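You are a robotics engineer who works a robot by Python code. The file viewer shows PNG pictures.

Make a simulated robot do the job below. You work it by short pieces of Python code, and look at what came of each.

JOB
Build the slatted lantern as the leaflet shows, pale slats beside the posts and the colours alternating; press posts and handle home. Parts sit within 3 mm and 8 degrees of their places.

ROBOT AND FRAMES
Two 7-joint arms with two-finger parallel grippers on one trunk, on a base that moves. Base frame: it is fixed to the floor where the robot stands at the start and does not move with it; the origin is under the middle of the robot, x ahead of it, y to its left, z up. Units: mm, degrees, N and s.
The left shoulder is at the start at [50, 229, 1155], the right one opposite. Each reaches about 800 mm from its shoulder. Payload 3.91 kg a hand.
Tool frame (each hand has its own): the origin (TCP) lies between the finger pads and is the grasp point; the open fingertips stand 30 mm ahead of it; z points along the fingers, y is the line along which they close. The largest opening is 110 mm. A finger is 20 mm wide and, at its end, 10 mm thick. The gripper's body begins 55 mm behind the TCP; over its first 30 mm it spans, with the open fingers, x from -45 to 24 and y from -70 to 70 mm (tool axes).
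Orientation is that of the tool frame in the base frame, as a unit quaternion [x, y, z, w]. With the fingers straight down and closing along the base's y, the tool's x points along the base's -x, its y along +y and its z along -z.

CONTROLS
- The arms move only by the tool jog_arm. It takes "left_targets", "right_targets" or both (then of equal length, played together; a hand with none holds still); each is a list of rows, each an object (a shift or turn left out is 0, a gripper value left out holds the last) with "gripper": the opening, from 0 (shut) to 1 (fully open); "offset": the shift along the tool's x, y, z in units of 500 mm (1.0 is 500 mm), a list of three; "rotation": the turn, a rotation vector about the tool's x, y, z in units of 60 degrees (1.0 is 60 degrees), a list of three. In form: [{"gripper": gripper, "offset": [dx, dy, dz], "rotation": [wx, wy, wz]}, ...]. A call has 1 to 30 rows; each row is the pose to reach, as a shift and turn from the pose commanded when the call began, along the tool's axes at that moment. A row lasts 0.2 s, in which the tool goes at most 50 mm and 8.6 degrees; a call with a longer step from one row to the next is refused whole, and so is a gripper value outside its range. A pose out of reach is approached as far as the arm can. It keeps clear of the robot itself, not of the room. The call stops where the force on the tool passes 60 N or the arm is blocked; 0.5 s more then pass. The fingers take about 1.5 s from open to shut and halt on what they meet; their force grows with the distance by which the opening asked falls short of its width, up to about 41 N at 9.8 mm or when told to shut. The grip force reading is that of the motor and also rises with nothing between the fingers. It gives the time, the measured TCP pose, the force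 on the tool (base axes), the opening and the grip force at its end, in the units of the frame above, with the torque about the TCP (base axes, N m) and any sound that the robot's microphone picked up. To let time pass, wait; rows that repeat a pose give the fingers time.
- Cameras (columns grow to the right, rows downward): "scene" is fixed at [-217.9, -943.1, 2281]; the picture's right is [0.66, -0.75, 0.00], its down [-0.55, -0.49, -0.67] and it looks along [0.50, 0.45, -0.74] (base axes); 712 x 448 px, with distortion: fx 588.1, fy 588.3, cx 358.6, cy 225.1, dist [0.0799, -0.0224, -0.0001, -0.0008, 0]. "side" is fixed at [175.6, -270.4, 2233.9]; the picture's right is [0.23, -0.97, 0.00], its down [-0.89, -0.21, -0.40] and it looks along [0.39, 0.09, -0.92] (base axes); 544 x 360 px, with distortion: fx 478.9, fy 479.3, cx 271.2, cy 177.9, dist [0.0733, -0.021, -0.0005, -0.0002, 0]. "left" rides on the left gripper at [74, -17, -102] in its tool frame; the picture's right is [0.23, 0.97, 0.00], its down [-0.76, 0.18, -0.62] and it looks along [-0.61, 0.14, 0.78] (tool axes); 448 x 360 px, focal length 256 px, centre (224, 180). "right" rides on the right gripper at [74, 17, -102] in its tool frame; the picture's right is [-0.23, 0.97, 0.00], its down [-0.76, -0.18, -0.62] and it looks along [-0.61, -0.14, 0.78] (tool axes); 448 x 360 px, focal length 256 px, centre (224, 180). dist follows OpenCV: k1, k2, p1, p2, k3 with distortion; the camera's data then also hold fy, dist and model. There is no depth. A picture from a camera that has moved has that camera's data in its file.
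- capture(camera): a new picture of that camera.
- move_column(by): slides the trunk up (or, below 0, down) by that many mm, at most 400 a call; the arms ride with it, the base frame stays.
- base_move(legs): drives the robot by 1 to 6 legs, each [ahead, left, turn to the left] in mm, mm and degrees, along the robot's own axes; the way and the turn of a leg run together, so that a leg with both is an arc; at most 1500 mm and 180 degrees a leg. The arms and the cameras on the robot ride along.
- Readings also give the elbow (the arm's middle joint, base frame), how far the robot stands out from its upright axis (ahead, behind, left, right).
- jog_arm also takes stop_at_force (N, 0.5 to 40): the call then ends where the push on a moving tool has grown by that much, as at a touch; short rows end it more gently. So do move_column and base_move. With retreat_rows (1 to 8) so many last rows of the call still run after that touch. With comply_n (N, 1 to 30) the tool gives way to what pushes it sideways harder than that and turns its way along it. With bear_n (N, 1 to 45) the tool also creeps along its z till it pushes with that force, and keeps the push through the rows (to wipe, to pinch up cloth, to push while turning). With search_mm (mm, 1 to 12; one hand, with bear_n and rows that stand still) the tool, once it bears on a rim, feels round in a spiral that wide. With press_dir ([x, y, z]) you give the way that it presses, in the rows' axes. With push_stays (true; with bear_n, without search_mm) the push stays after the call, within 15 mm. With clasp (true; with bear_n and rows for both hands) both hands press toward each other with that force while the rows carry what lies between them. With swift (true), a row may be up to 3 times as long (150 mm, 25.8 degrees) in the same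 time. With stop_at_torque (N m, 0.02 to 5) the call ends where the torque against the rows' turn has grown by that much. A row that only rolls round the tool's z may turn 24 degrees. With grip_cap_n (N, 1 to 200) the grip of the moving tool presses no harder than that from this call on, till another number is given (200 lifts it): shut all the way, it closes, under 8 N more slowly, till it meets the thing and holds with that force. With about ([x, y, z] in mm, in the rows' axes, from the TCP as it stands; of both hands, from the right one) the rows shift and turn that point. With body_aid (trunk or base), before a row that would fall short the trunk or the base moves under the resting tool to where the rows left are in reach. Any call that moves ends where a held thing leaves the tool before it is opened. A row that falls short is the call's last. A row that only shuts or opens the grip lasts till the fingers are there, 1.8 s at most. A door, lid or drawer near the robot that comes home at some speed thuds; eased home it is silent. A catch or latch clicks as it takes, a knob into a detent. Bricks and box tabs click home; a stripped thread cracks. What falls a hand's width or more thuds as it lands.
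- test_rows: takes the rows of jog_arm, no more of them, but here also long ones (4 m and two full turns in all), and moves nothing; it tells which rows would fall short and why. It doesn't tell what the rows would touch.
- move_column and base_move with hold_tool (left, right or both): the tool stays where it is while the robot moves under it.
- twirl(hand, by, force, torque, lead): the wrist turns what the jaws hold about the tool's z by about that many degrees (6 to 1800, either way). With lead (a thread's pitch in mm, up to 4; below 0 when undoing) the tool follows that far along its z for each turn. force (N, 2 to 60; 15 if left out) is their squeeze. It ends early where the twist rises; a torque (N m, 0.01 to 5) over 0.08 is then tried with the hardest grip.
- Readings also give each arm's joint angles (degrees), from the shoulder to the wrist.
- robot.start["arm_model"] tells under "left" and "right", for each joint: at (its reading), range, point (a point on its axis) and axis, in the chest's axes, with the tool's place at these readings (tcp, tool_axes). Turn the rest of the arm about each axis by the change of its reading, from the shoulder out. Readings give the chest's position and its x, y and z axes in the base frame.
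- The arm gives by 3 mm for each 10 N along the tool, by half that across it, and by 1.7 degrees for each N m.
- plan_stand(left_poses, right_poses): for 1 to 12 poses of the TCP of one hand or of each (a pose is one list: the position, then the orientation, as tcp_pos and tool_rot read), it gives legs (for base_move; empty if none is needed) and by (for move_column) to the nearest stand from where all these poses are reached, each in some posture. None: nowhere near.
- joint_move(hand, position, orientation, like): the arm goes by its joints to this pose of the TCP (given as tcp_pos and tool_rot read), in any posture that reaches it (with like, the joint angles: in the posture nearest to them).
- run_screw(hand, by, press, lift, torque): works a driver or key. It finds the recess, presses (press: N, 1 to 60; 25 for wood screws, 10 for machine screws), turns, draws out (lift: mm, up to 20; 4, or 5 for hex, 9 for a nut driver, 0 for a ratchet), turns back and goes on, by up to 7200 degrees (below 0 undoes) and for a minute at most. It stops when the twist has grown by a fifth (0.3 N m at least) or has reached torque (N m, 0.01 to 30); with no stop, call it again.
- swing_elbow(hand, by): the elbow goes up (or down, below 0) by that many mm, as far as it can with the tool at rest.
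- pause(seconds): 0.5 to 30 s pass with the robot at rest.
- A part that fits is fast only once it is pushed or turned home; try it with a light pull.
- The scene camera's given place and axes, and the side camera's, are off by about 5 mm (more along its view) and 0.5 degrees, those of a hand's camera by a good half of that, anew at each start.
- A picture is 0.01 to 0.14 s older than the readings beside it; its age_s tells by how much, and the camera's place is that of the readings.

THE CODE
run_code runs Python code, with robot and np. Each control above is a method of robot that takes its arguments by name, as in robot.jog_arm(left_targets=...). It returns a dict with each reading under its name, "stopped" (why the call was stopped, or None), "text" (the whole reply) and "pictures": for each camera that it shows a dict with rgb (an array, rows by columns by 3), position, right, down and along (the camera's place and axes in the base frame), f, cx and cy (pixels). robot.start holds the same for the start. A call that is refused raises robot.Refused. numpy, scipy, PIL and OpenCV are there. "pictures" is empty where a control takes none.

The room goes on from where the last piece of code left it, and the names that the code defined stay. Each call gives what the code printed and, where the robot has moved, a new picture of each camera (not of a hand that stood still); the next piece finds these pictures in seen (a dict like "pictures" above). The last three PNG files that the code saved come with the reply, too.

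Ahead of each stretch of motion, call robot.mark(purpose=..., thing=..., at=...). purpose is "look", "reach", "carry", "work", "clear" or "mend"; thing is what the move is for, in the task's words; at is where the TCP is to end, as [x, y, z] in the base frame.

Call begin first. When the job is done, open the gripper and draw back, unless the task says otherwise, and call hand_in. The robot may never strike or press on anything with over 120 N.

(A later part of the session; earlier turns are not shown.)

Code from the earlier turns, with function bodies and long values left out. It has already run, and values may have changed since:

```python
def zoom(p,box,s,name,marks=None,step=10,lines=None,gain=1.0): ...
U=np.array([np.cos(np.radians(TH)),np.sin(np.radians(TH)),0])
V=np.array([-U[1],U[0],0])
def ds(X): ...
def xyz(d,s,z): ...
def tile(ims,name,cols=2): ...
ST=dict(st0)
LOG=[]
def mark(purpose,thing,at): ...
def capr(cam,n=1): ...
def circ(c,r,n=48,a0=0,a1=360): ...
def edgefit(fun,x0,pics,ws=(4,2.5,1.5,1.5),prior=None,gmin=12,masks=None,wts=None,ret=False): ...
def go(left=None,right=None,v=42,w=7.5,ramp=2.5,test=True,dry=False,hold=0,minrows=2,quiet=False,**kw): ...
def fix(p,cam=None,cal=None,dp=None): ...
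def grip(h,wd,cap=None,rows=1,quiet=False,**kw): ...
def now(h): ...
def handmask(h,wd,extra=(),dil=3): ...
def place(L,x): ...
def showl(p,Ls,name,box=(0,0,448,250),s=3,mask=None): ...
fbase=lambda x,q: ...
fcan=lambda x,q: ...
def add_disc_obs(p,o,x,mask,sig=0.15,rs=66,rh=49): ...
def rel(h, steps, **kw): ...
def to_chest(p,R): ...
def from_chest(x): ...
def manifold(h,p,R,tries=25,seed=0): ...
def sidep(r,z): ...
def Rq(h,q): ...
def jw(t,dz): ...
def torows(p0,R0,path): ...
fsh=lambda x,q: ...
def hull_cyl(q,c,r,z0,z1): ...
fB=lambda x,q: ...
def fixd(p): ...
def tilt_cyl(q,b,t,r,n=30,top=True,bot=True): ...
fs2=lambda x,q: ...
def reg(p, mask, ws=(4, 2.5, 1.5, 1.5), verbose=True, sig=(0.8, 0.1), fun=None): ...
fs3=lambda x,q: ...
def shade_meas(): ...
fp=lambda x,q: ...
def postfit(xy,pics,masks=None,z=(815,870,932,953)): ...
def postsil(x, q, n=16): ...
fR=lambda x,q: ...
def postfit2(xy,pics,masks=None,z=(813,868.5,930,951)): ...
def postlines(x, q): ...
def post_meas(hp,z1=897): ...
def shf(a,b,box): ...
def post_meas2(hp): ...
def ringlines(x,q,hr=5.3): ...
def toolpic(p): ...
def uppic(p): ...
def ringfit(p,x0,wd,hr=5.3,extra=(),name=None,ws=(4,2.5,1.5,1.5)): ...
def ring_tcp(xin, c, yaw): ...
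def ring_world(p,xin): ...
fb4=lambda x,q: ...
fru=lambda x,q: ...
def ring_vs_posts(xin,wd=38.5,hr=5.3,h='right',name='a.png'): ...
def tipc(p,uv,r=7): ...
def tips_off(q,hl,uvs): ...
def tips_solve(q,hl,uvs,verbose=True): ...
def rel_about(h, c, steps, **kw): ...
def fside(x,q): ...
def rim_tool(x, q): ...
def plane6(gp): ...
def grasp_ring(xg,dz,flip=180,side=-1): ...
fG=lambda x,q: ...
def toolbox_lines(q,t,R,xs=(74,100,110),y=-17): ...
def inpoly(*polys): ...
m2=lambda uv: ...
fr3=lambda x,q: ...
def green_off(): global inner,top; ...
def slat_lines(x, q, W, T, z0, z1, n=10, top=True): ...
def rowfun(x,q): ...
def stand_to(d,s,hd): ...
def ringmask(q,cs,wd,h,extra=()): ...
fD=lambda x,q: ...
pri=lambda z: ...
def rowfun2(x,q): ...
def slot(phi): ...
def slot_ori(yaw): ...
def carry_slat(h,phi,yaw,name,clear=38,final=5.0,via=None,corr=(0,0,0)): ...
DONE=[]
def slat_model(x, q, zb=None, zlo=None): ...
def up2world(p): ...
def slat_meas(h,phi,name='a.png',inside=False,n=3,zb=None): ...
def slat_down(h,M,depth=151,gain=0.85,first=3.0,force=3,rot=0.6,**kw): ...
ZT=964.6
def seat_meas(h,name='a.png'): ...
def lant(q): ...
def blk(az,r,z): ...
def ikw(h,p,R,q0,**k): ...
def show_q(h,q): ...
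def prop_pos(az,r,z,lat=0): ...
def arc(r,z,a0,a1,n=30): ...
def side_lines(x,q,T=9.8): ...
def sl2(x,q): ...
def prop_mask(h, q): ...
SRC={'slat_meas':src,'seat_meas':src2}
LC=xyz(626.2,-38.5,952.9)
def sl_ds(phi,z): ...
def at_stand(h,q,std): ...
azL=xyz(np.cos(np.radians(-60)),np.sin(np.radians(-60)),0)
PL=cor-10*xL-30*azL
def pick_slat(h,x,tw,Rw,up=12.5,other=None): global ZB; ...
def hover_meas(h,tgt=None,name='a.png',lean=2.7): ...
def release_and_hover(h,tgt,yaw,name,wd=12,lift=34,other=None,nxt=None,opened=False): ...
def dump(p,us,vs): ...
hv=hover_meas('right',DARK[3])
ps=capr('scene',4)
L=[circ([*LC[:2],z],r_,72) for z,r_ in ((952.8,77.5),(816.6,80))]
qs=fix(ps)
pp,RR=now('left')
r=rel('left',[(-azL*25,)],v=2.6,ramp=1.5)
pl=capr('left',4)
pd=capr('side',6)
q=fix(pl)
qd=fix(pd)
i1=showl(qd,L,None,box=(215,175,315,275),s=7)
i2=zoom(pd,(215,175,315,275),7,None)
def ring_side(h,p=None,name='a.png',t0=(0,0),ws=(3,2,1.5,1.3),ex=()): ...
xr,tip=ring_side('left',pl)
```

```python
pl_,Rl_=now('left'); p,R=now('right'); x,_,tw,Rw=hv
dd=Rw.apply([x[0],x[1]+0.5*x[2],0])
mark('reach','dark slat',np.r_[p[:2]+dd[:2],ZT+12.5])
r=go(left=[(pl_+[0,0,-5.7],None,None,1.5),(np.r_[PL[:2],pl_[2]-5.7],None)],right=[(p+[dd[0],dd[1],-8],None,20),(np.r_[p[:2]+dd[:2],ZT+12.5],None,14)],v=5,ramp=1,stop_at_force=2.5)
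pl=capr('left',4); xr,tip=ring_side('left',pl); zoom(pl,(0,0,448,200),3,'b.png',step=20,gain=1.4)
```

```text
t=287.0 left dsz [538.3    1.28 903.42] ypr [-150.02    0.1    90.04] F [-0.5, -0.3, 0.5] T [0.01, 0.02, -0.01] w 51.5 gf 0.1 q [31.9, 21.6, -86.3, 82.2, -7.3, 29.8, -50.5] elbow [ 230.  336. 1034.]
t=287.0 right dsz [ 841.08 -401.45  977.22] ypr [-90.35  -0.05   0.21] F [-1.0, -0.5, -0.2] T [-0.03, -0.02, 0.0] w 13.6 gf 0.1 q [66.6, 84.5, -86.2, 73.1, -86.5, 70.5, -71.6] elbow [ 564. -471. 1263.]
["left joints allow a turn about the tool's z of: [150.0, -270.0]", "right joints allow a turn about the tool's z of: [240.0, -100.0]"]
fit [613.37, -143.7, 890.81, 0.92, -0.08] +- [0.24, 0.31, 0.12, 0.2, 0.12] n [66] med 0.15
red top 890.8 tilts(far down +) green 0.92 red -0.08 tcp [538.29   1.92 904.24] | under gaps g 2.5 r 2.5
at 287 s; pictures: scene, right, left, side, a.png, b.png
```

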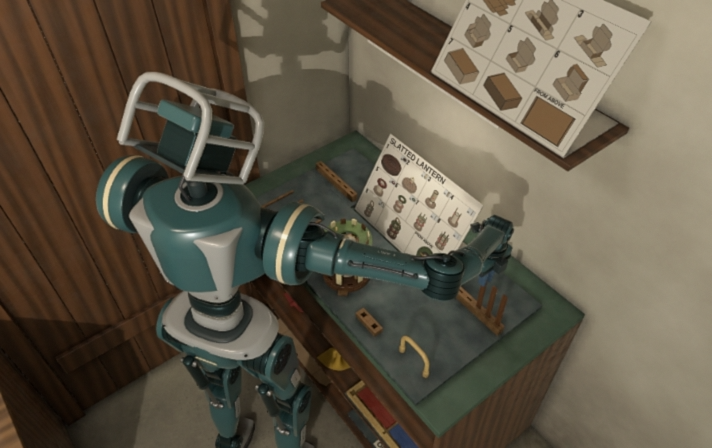

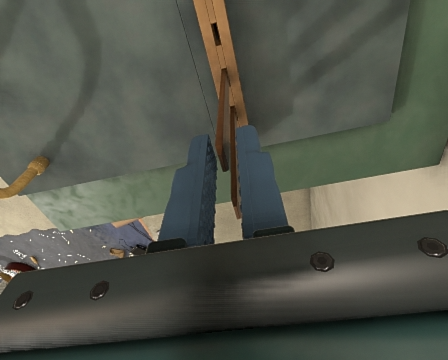

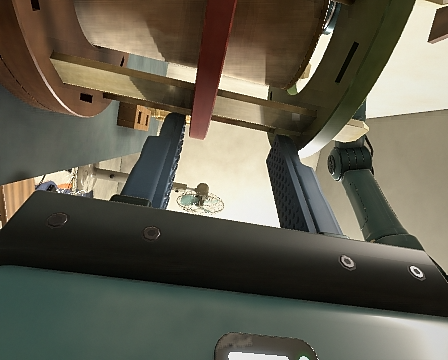

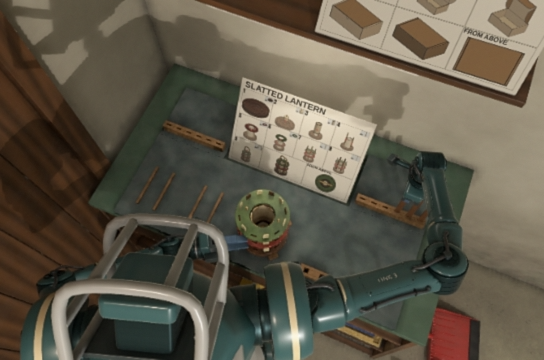

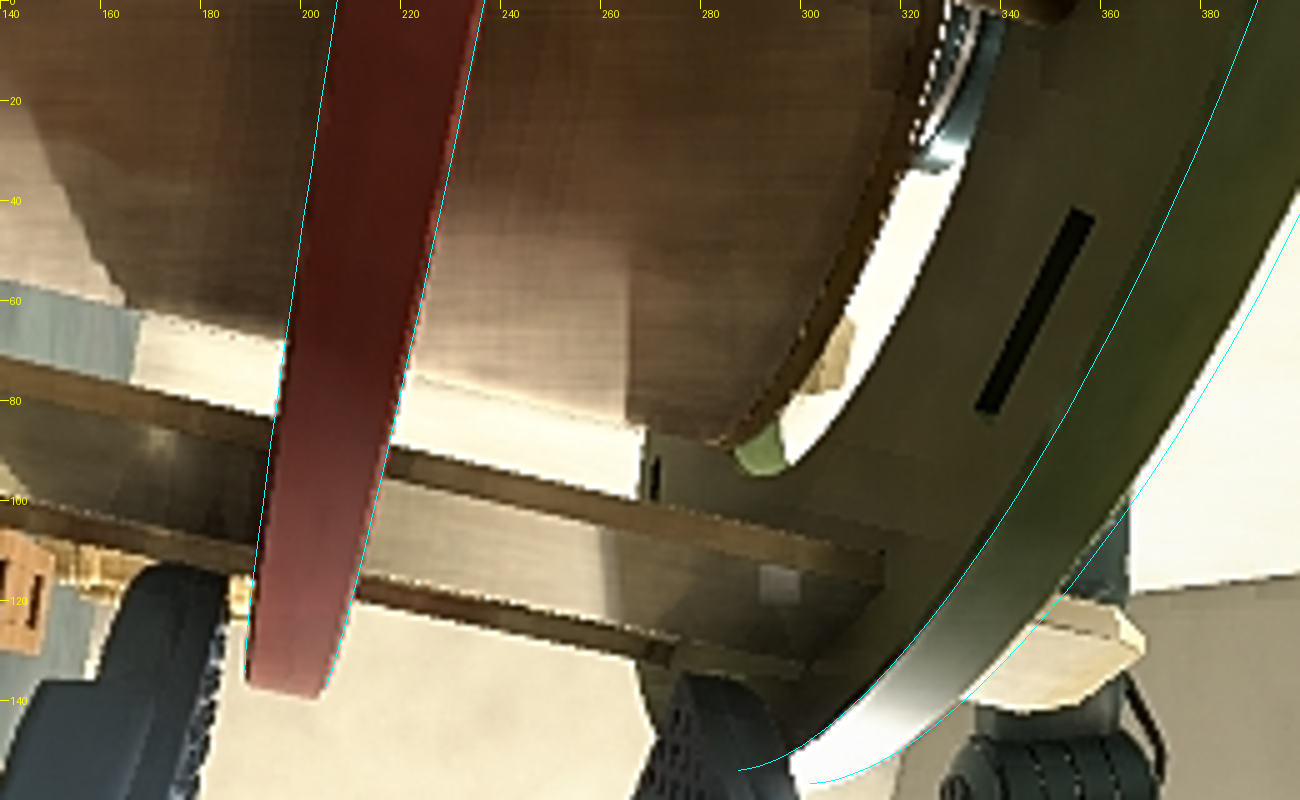

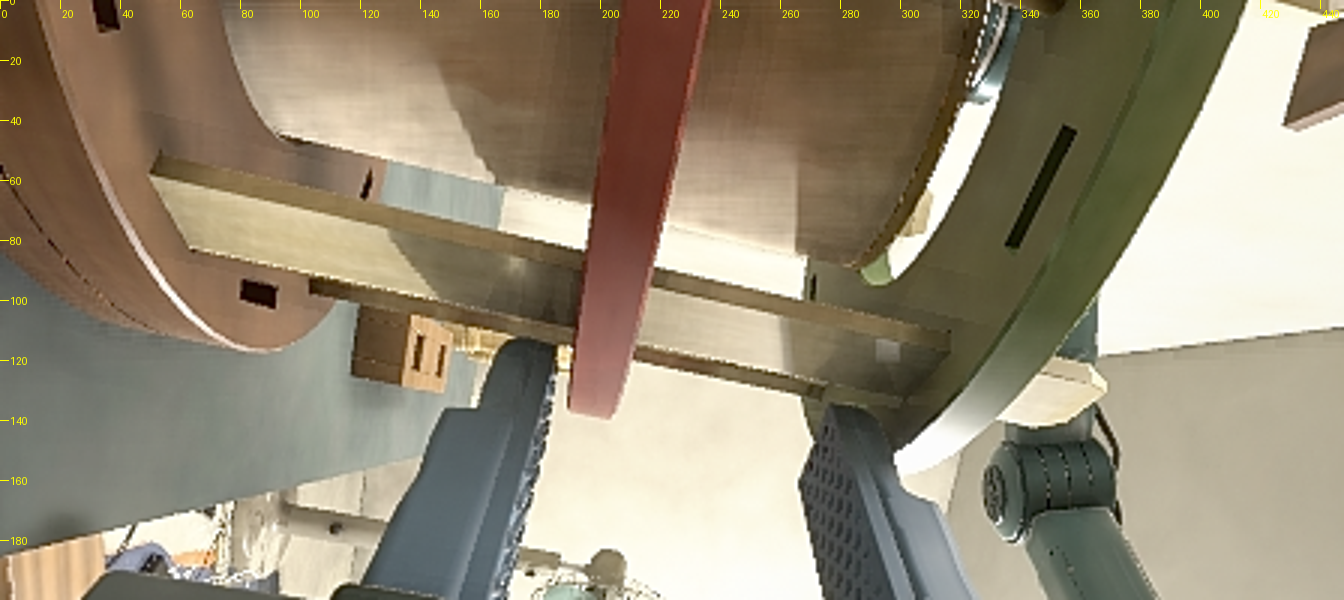

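```python
r=grip('right',0,200); assert 1.5<ST['right_gripper_width']<5
ZB=0.65*(now('right')[0][2]-792.4)+0.35*184.7; print(ZB)
r=carry_slat('right',120,-150,'dark slat',final=9,corr=0.8*U-1.2*V)
M=slat_meas('right',120,fx=1.5)
```

```text
t=287.6 right dsz [ 841.1  -401.5   977.22] ypr [-90.35  -0.05   0.22] F [0.0, 0.2, 0.0] T [0.04, -0.02, 0.01] w 2.7 gf 41.1 q [66.6, 84.5, -86.2, 73.1, -86.5, 70.5, -71.6] elbow [ 564. -471. 1263.]
["right joints allow a turn about the tool's z of: [240.0, -100.0]"]
184.7765007336764
t=291.6 right dsz [ 591.77   18.86 1144.83] ypr [-149.79   -0.21    0.37] F [0.9, -0.3, 0.4] T [0.02, -0.03, 0.0] w 2.6 gf 41.2 q [89.1, 40.4, -79.1, 120.8, -85.1, 99.5, 80.6] elbow [ 682. -263. 1286.]
["right joints allow a turn about the tool's z of: [90.0, -250.0]"]
fit [610.73, -145.59, 950.96, 81.35, -0.72, -0.07] +- [0.15, 0.16, 0.6, 0.18, 0.5, 0.38] n [76] med 0.2
fit [0.08, 0.44, 0.2, 0.1, 4.08] +- [0.17, 0.13, 0.87, 0.23, 0.11] n [44] med 0.1
phi 120 foot-slot rad 2.08 tan 0.07 up 9.1 | top-slot rad 3.56 tan -0.68 | yaw err -0.81 | ring [626.5  -41.15 950.96] [81.35 -0.72 -0.07]
at 292 s; pictures: scene, right, side, a.png
```

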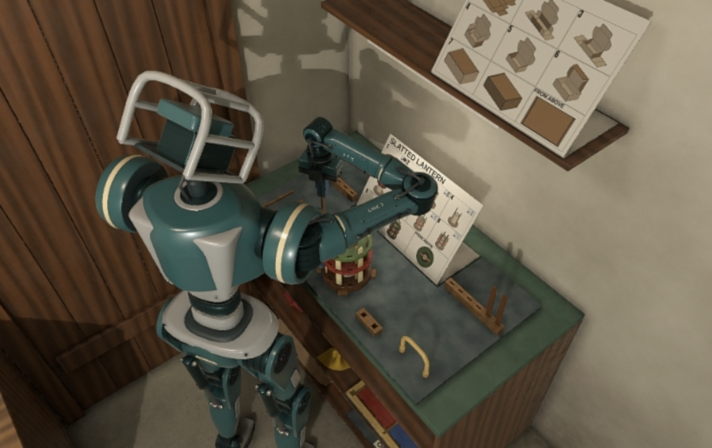

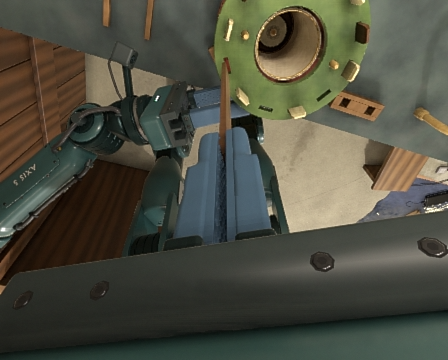

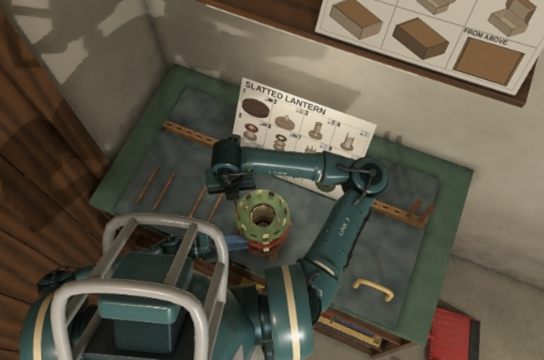

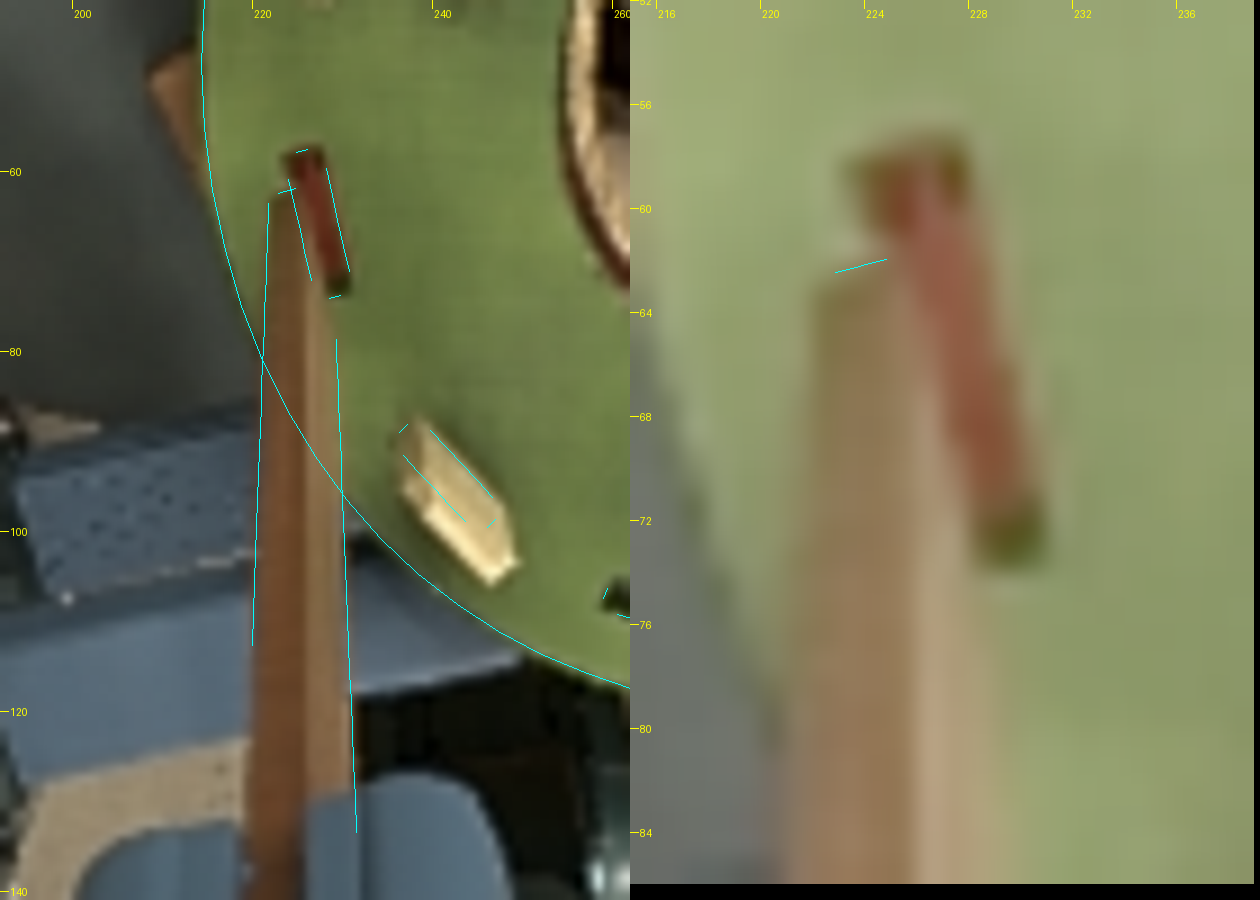

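```python
d=slat_down('right',M,depth=153,force=3.5,rot=0.6,gain=0.95)
seat_meas('right'); pl=capr('left',2); zoom(pl,(0,0,448,200),3,'b.png',step=20,gain=1.4)
```

```text
t=298.9 right dsz [592.34  15.95 987.33] ypr [-149.26    0.18   -0.29] F [1.0, -0.2, 0.6] T [-0.06, -0.01, -0.02] w 2.6 gf 40.9 q [73.2, 41.3, -91.9, 118.4, -107.3, 84.4, 77.6] elbow [ 671. -273. 1209.]
STOPPED stopped in row 25 (right hand): the force on the tool changed by as much as was asked; the commanded pose now lies on the row's line, as far along as the tool got
["right joints allow a turn about the tool's z of: [100.0, -250.0]", "stopped in row 25 (right hand): the force on the tool changed by as much as was asked; the commanded pose now lies on the row's line, as far along as the tool got"]
foot below ring top: 148.4
fit [610.32, -145.39, 951.3, 81.39, -0.37, 0.3] +- [0.06, 0.08, 0.15, 0.15, 0.13, 0.16] n [69] med 0.18
ring [626.05 -41.03 951.3 ] [81.39 -0.37  0.3 ] fingertips above ring 6.3
at 299 s; pictures: scene, right, side, a.png, b.png
```

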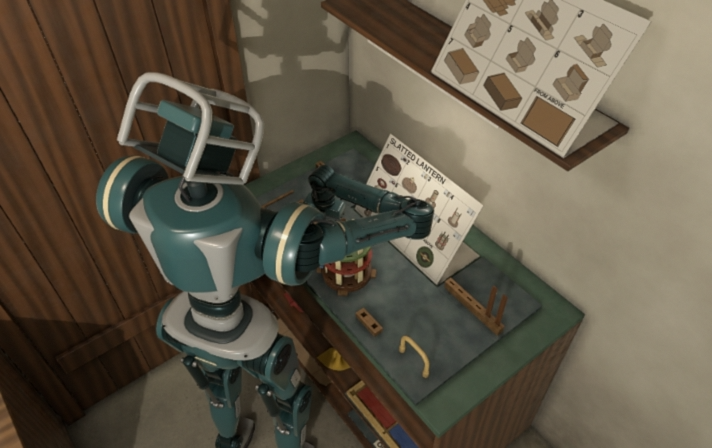

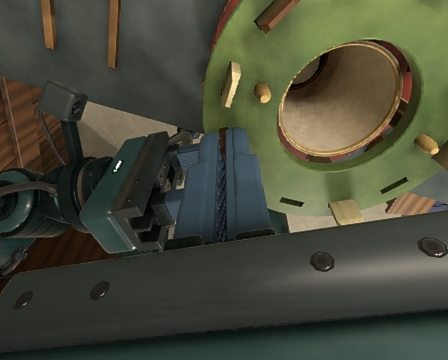

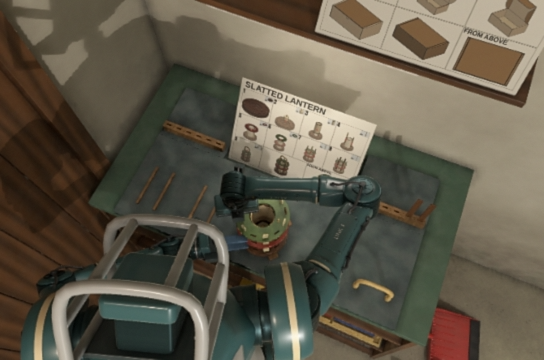

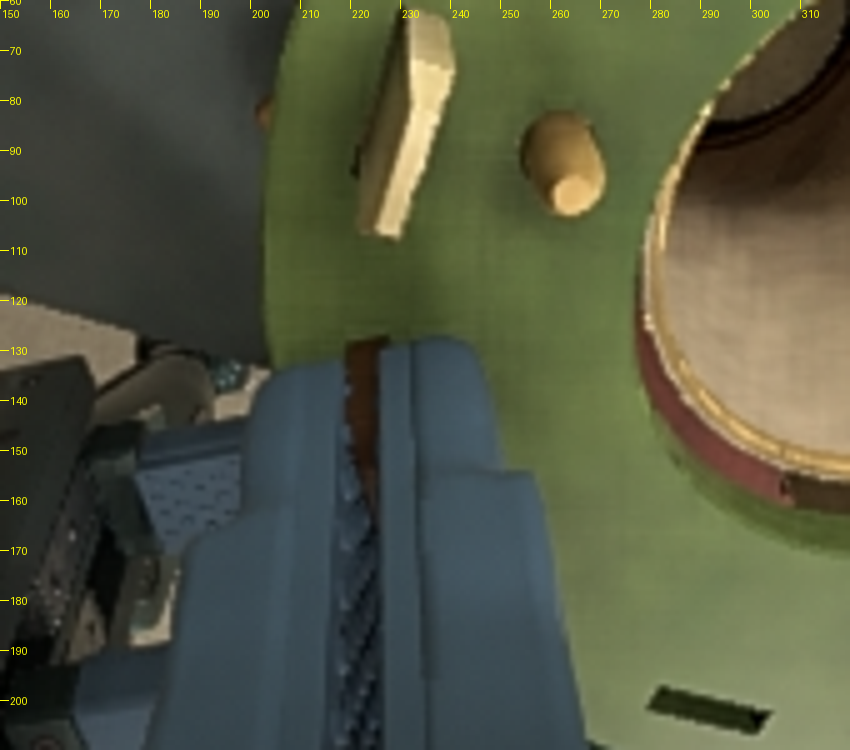

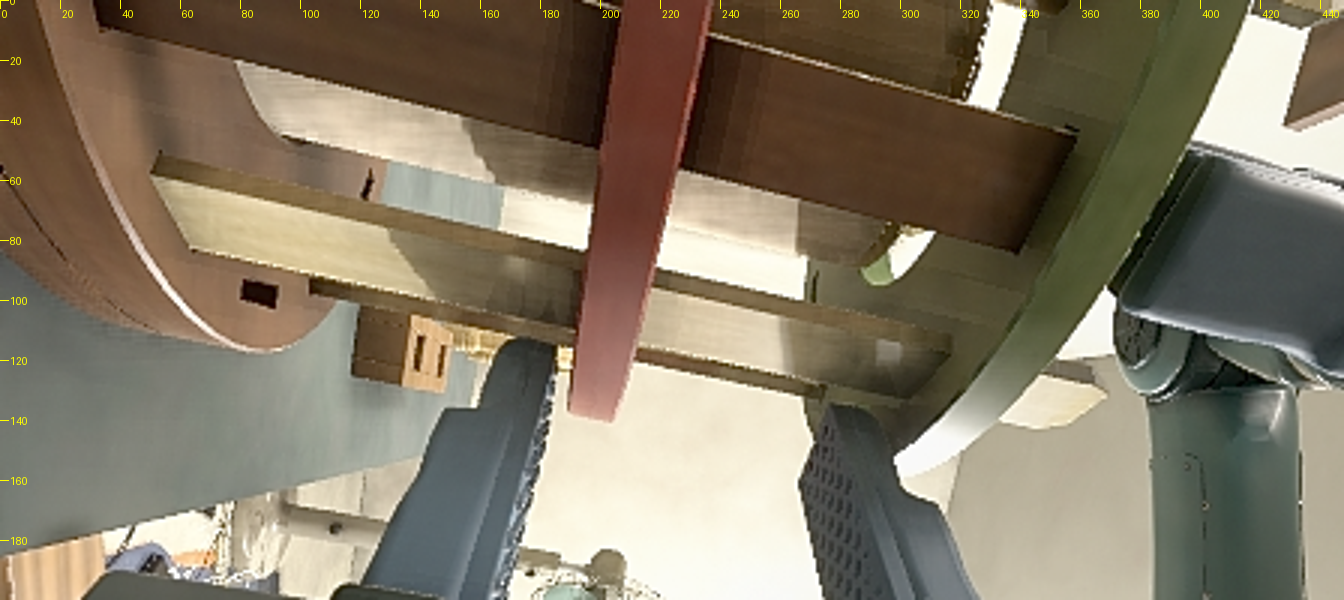

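```python
DONE.append(120)
LC=xyz(626.3,-41.0,952.6); LCd=ds(LC); LY=81.3
DARK=[xyz(840.3,-290.0-37.0*k,0) for k in range(6)]
r=release_and_hover('right',DARK[4],-90,'dark slat')
hv=hover_meas('right',DARK[4]); print(hv[:2])
pl=capr('left',2); zoom(pl,(0,0,448,200),3,'b.png',step=20,gain=1.4)
```

```text
t=303.2 right dsz [ 839.46 -439.1  1004.51] ypr [-90.12   0.01  -0.04] F [0.0, -0.3, 0.9] T [-0.02, 0.02, 0.0] w 20.0 gf 0.0 q [67.1, 87.8, -83.0, 70.2, -85.3, 74.7, -78.0] elbow [ 549. -481. 1270.]
["right joints allow a turn about the tool's z of: [250.0, -90.0]"]
fit [-2.15, -0.04, 2.48] +- [0.13, 0.07, 0.16] n [42] med 0.12
x0 [-1.1  -0.52  2.7 ] slat top at [ 839.58 -436.84  964.11]
(array([-2.15, -0.04,  2.48]), 42)
at 303 s; pictures: scene, right, side, a.png, b.png
```

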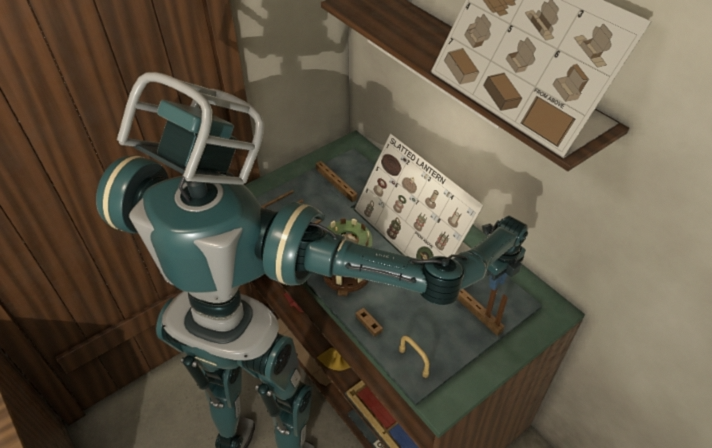

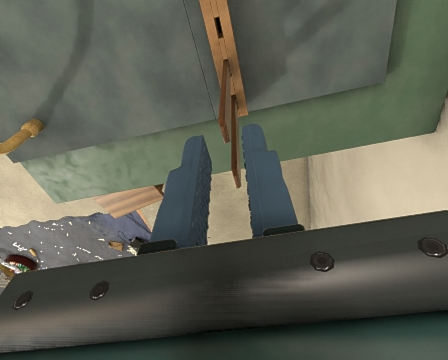

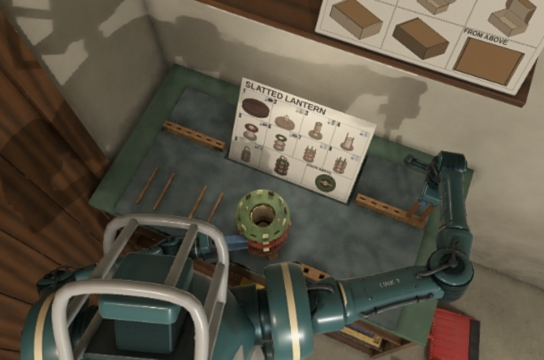

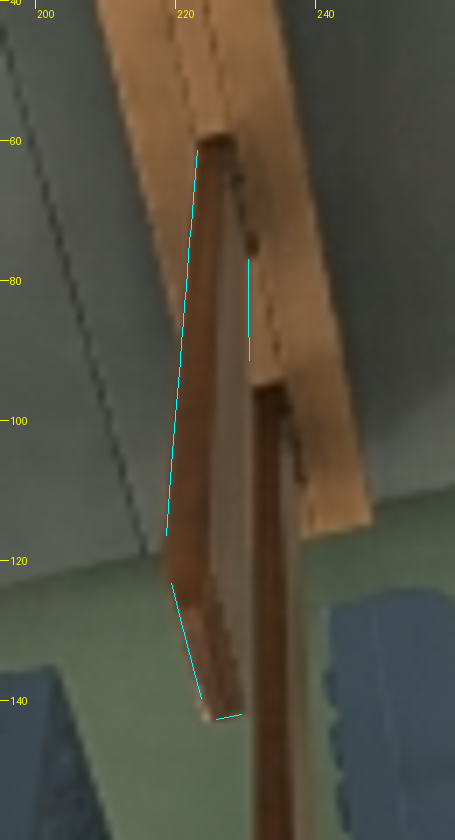

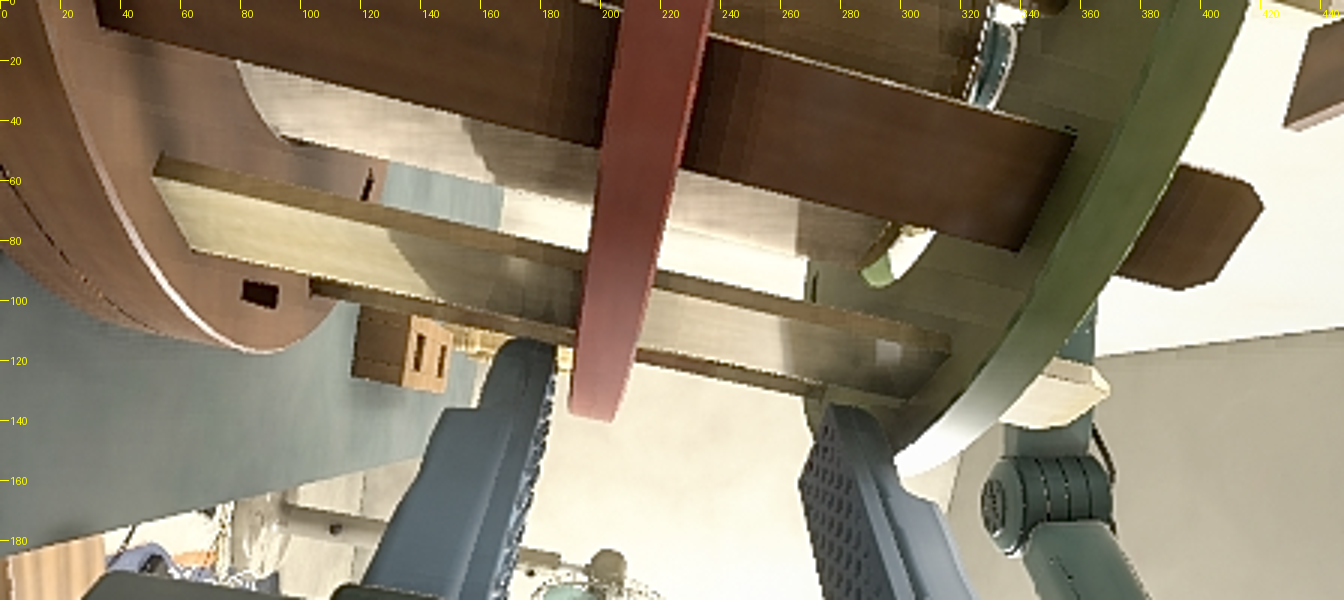

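```python
pick_slat('right',hv[0],hv[2],hv[3])
r=carry_slat('right',180,-90,'dark slat',final=9)
M=slat_meas('right',180,fx=1.0)
```

```text
t=305.3 right dsz [ 841.35 -436.52  976.91] ypr [-90.18   0.02  -0.04] F [-0.1, 0.1, 0.1] T [0.01, -0.01, -0.01] w 2.6 gf 40.8 q [64.3, 85.7, -84.5, 68.1, -84.0, 70.6, -78.3] elbow [ 559. -472. 1265.]
["right joints allow a turn about the tool's z of: [250.0, -90.0]"]
ZB 184.5765594688437
t=309.4 right dsz [ 559.09  -41.75 1144.38] ypr [-89.18  -0.33  -0.13] F [1.2, 0.4, 0.5] T [0.0, 0.03, -0.01] w 2.6 gf 41.1 q [86.6, 49.9, -74.6, 134.8, -82.2, 100.9, 24.7] elbow [ 668. -316. 1276.]
["right joints allow a turn about the tool's z of: [150.0, -190.0]"]
fit [612.04, -145.88, 951.18, 81.23, 0.05, -0.09] +- [0.21, 0.2, 0.62, 0.28, 0.38, 0.37] n [54] med 0.18
fit [0.93, 0.94, 0.43, 0.43, 3.85] +- [2.46, 0.58, 1.28, 0.35, 0.19] n [41] med 0.11
phi 180 foot-slot rad 1.89 tan 1.68 up 9.0 | top-slot rad 2.03 tan 0.20 | yaw err -0.09 | ring [627.84 -41.22 951.18] [81.23  0.05 -0.09]
at 309 s; pictures: scene, right, side, a.png
```

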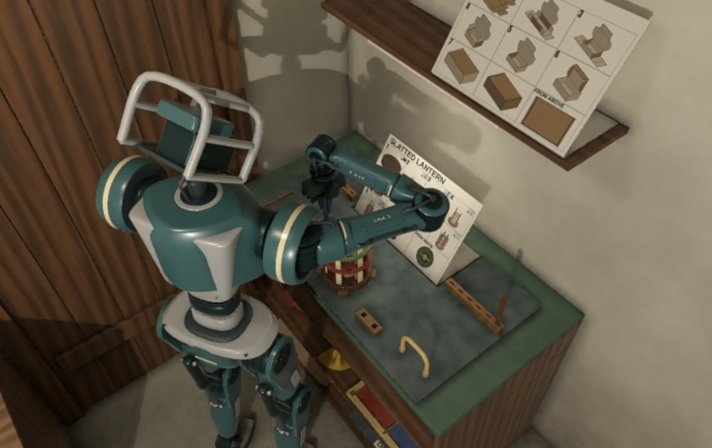

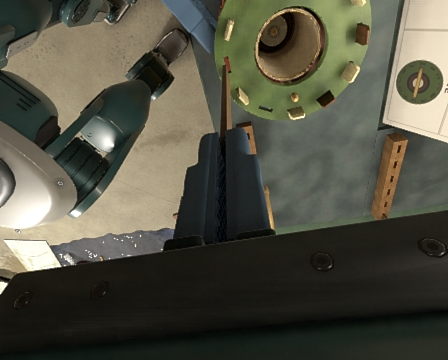

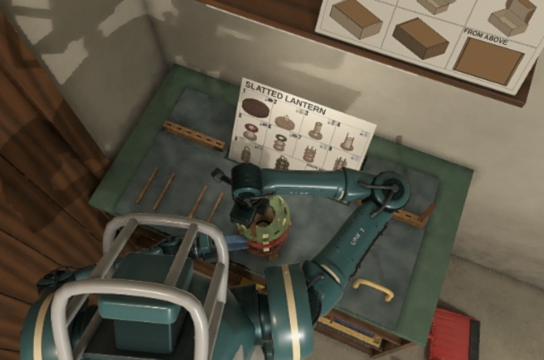

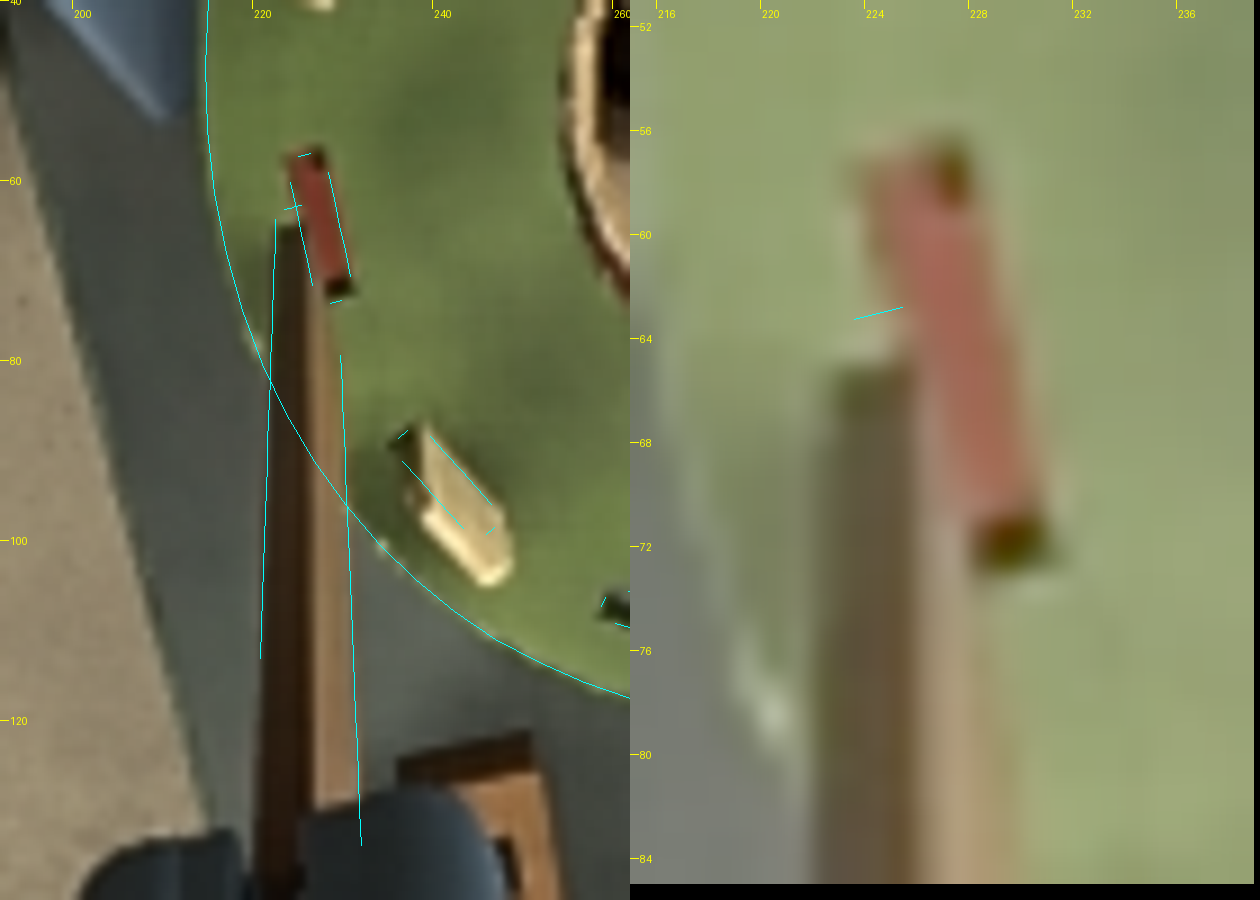

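```python
s_=SRC['slat_meas'].replace("box=W(np.array([[a,b,c] for a in(-11,11) for b in(-4.5,4.5) for c in(-zb if not inside else LC[2]-tw[2],-20)]))","box=W(np.array([[a+(fx or 0)*(c<-50),b+0.4,c] for a in(-8,8) for b in(-1.9,1.9) for c in(-zb+4 if not inside else LC[2]-tw[2],-20)]))").replace("m=handmask(h,3,ex+(prop_mask(h,q) if PROP else []),dil=2)","m=handmask(h,3,ex+(prop_mask(h,q) if PROP else []),dil=1)")
exec(s_); SRC['slat_meas']=s_
M=slat_meas('right',180,fx=2.8,n=6)
```

```text
fit [612.06, -145.81, 951.27, 81.08, -0.01, -0.14] +- [0.11, 0.16, 0.45, 0.21, 0.33, 0.33] n [69] med 0.2
fit [2.61, 0.55, 0.73, 0.4, 3.99] +- [0.16, 0.11, 2.04, 0.51, 0.13] n [45] med 0.1
phi 180 foot-slot rad 2.28 tan 3.61 up 8.9 | top-slot rad 2.06 tan 0.76 | yaw err 0.06 | ring [627.84 -41.14 951.27] [81.08 -0.01 -0.14]
at 309 s; pictures: a.png
```

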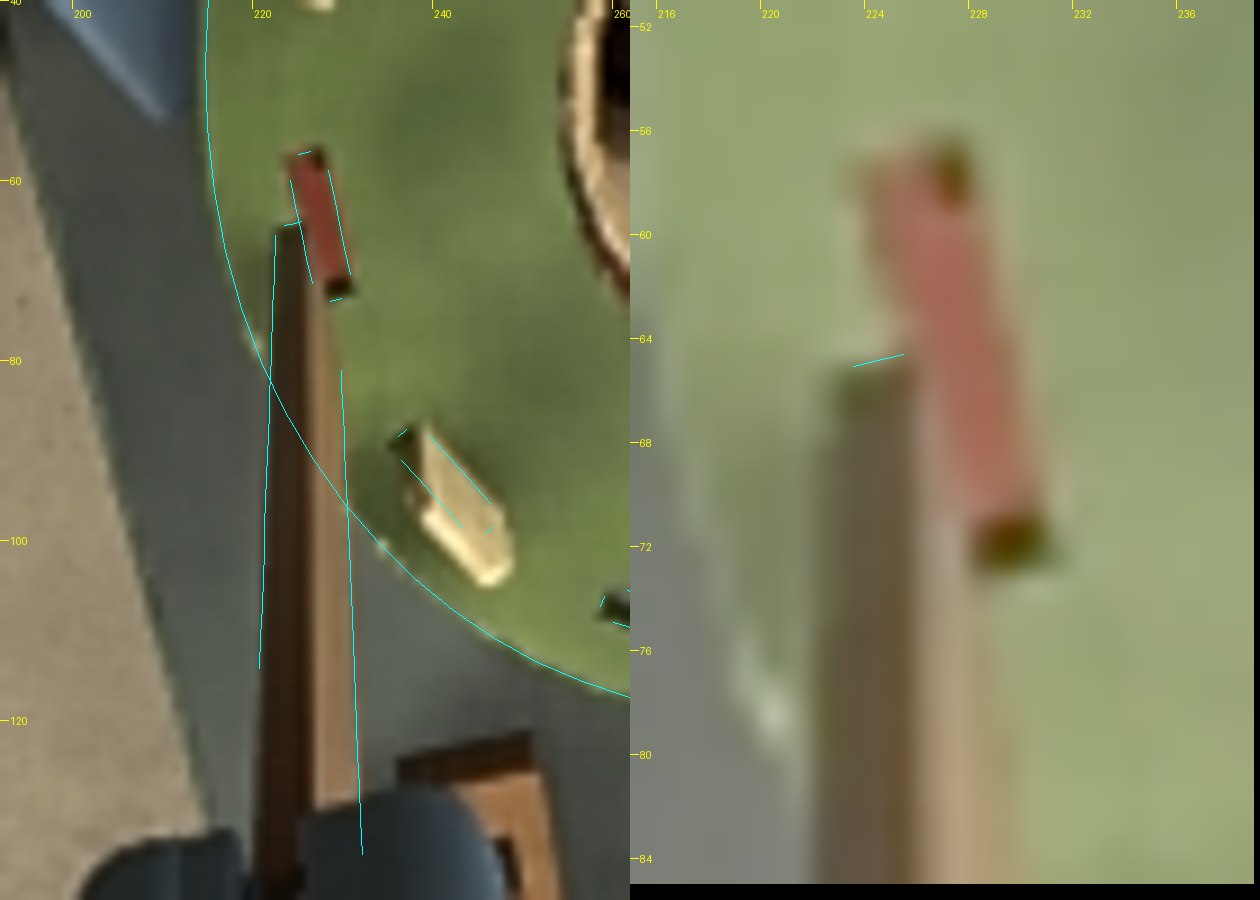

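```python
d=slat_down('right',M,depth=153,force=3.5,rot=0.8,gain=0.95,first=5)
seat_meas('right'); pl=capr('left',2); zoom(pl,(0,0,448,200),3,'b.png',step=20,gain=1.4)
```

```text
t=316.6 right dsz [562.41 -41.11 987.42] ypr [-89.21   0.67   0.05] F [-0.3, 0.3, 0.8] T [-0.01, 0.02, -0.02] w 2.6 gf 41.0 q [68.6, 51.2, -90.4, 131.8, -111.7, 85.7, 20.7] elbow [ 654. -329. 1203.]
STOPPED stopped in row 25 (right hand): the force on the tool changed by as much as was asked; the commanded pose now lies on the row's line, as far along as the tool got
["right joints allow a turn about the tool's z of: [160.0, -200.0]", "stopped in row 25 (right hand): the force on the tool changed by as much as was asked; the commanded pose now lies on the row's line, as far along as the tool got"]
foot below ring top: 148.0
fit [612.08, -145.09, 950.68, 81.6, -1.13, -0.04] +- [0.11, 0.11, 0.21, 0.2, 0.27, 0.19] n [46] med 0.21
ring [627.74 -40.43 950.68] [81.6  -1.13 -0.04] fingertips above ring 6.4
at 317 s; pictures: scene, right, side, a.png, b.png
```

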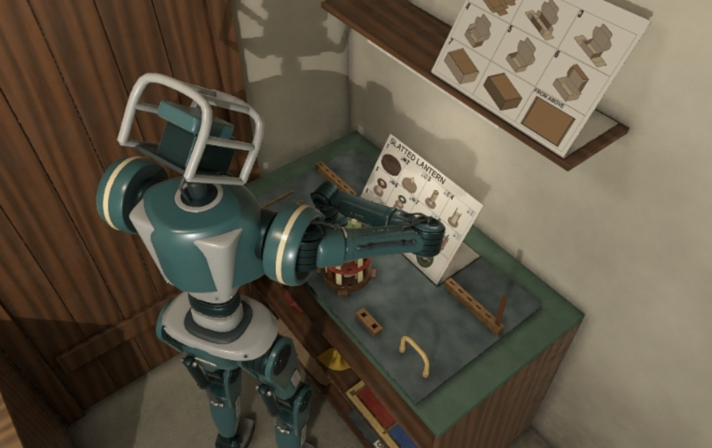

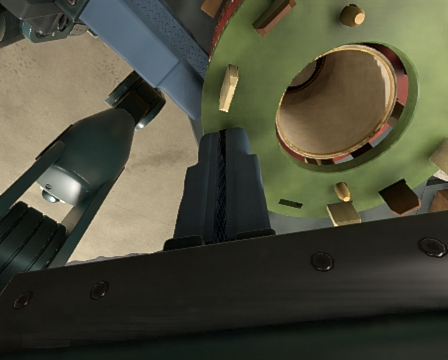

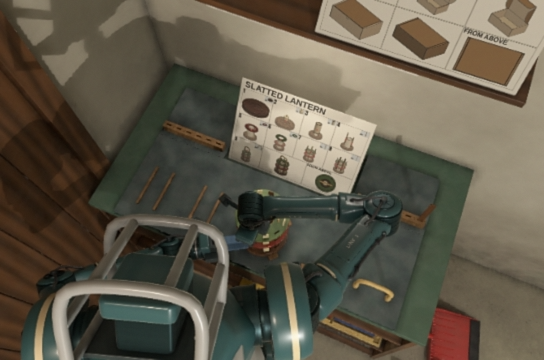

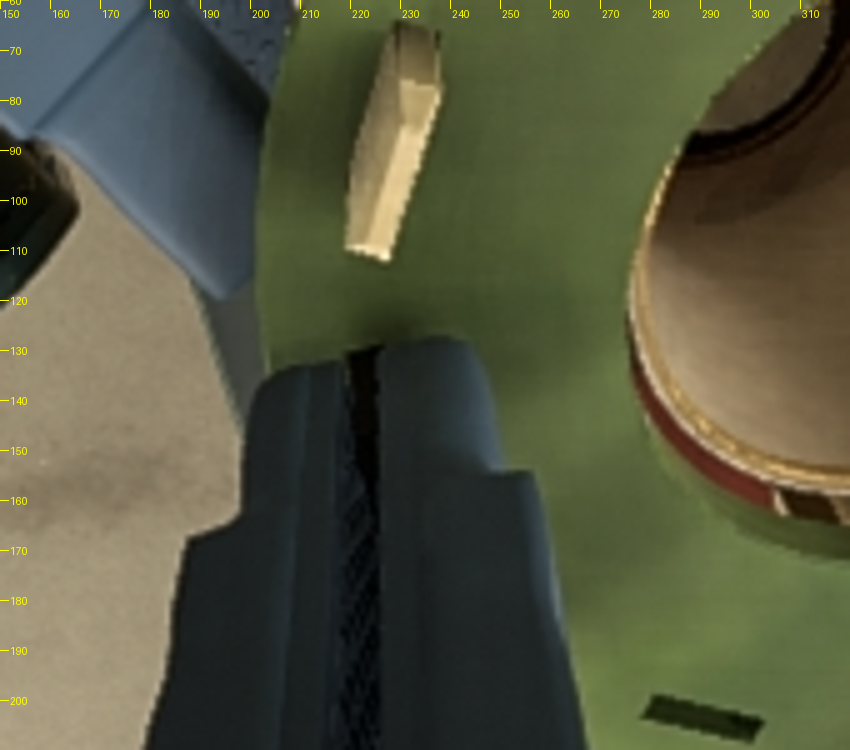

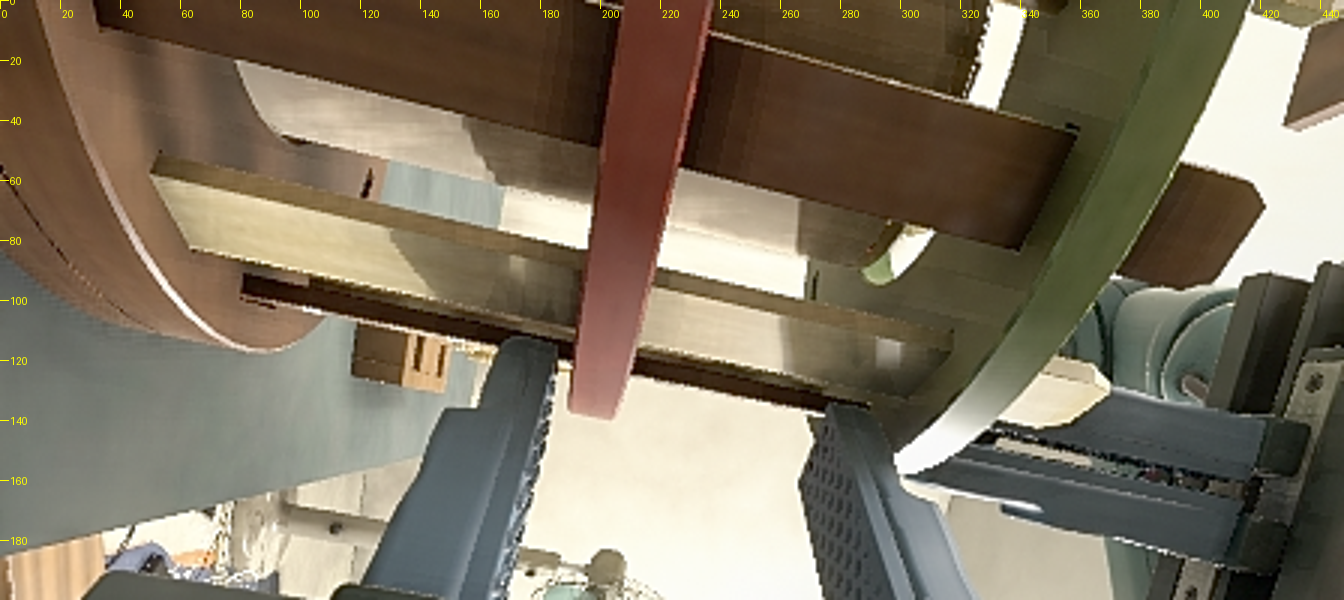

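```python
DONE.append(180)
LC=xyz(627.0,-40.9,952.0); LCd=ds(LC); LY=81.3
r=release_and_hover('right',DARK[5],-90,'dark slat')
hv=hover_meas('right',DARK[5]); print(hv[:2])
pH2=capr('right',3)
```

```text
t=321.2 right dsz [ 841.19 -474.46 1005.08] ypr [-89.52   0.14  -0.07] F [0.3, -0.4, -0.1] T [-0.01, 0.0, 0.0] w 19.6 gf 0.0 q [62.7, 88.1, -79.0, 64.0, -83.3, 75.0, -85.3] elbow [ 548. -480. 1268.]
["right joints allow a turn about the tool's z of: [250.0, -80.0]"]
fit [1.25, -1.82, 2.73] +- [0.12, 0.08, 0.18] n [41] med 0.09
x0 [ 0.54 -2.25  2.7 ] slat top at [ 839.37 -474.96  964.68]
(array([ 1.25, -1.82,  2.73]), 41)
at 321 s; pictures: scene, right, side, a.png
```

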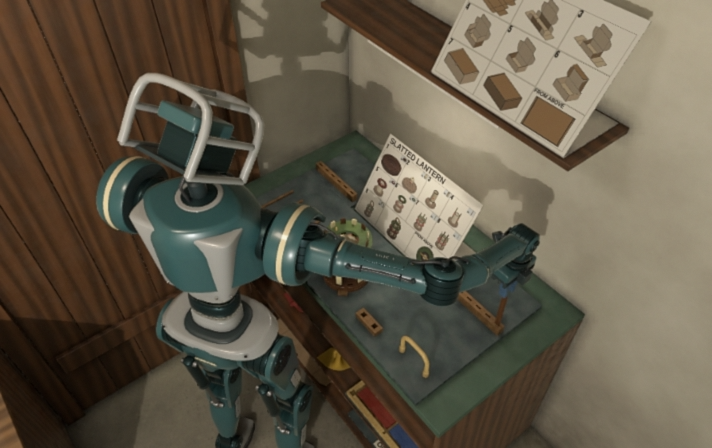

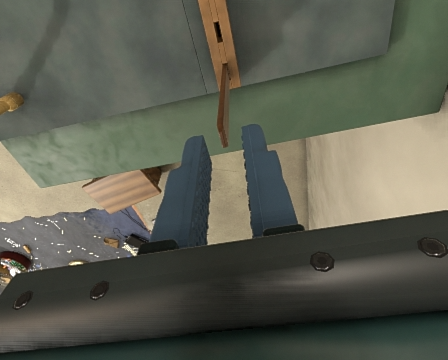

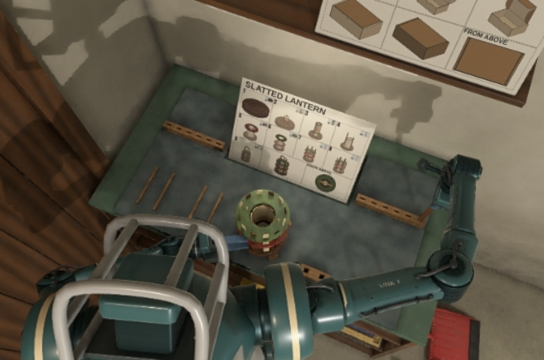

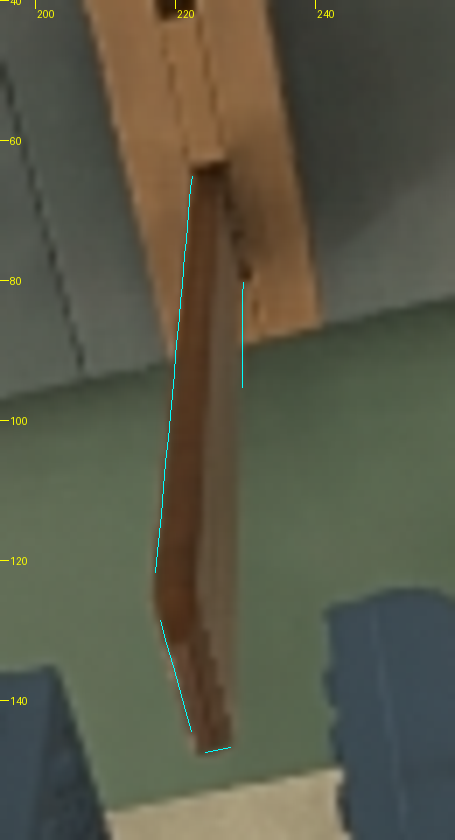

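```python
pick_slat('right',hv[0],hv[2],hv[3])
r=carry_slat('right',240,-30,'dark slat',final=9)
M=slat_meas('right',240,fx=2.0,n=6)
```

```text
t=323.1 right dsz [ 840.63 -473.87  976.01] ypr [-89.56   0.15  -0.03] F [-0.4, -0.6, 0.0] T [-0.03, 0.0, 0.02] w 2.8 gf 41.4 q [59.6, 86.1, -80.8, 61.8, -81.3, 70.6, -86.2] elbow [ 555. -479. 1263.]
["right joints allow a turn about the tool's z of: [250.0, -80.0]"]
ZB 183.99131401229263
t=327.0 right dsz [ 596.24  -97.07 1142.83] ypr [-29.46  -0.27  -0.44] F [-0.4, -0.1, -0.1] T [-0.01, 0.0, 0.01] w 2.8 gf 40.8 q [76.3, 63.1, -62.5, 135.8, -83.2, 105.5, -48.3] elbow [ 638. -381. 1252.]
["right joints allow a turn about the tool's z of: [220.0, -120.0]"]
fit [611.98, -144.37, 950.77, 81.19, 0.79, -0.33] +- [0.2, 0.18, 0.63, 0.25, 0.47, 0.46] n [57] med 0.2
fit [1.91, 0.52, 0.71, 0.06, 3.82] +- [0.14, 0.12, 1.2, 0.27, 0.11] n [45] med 0.09
phi 240 foot-slot rad -0.11 tan 2.59 up 8.2 | top-slot rad -0.89 tan 0.60 | yaw err -0.28 | ring [627.52 -39.74 950.77] [81.19  0.79 -0.33]
at 327 s; pictures: scene, right, side, a.png
```

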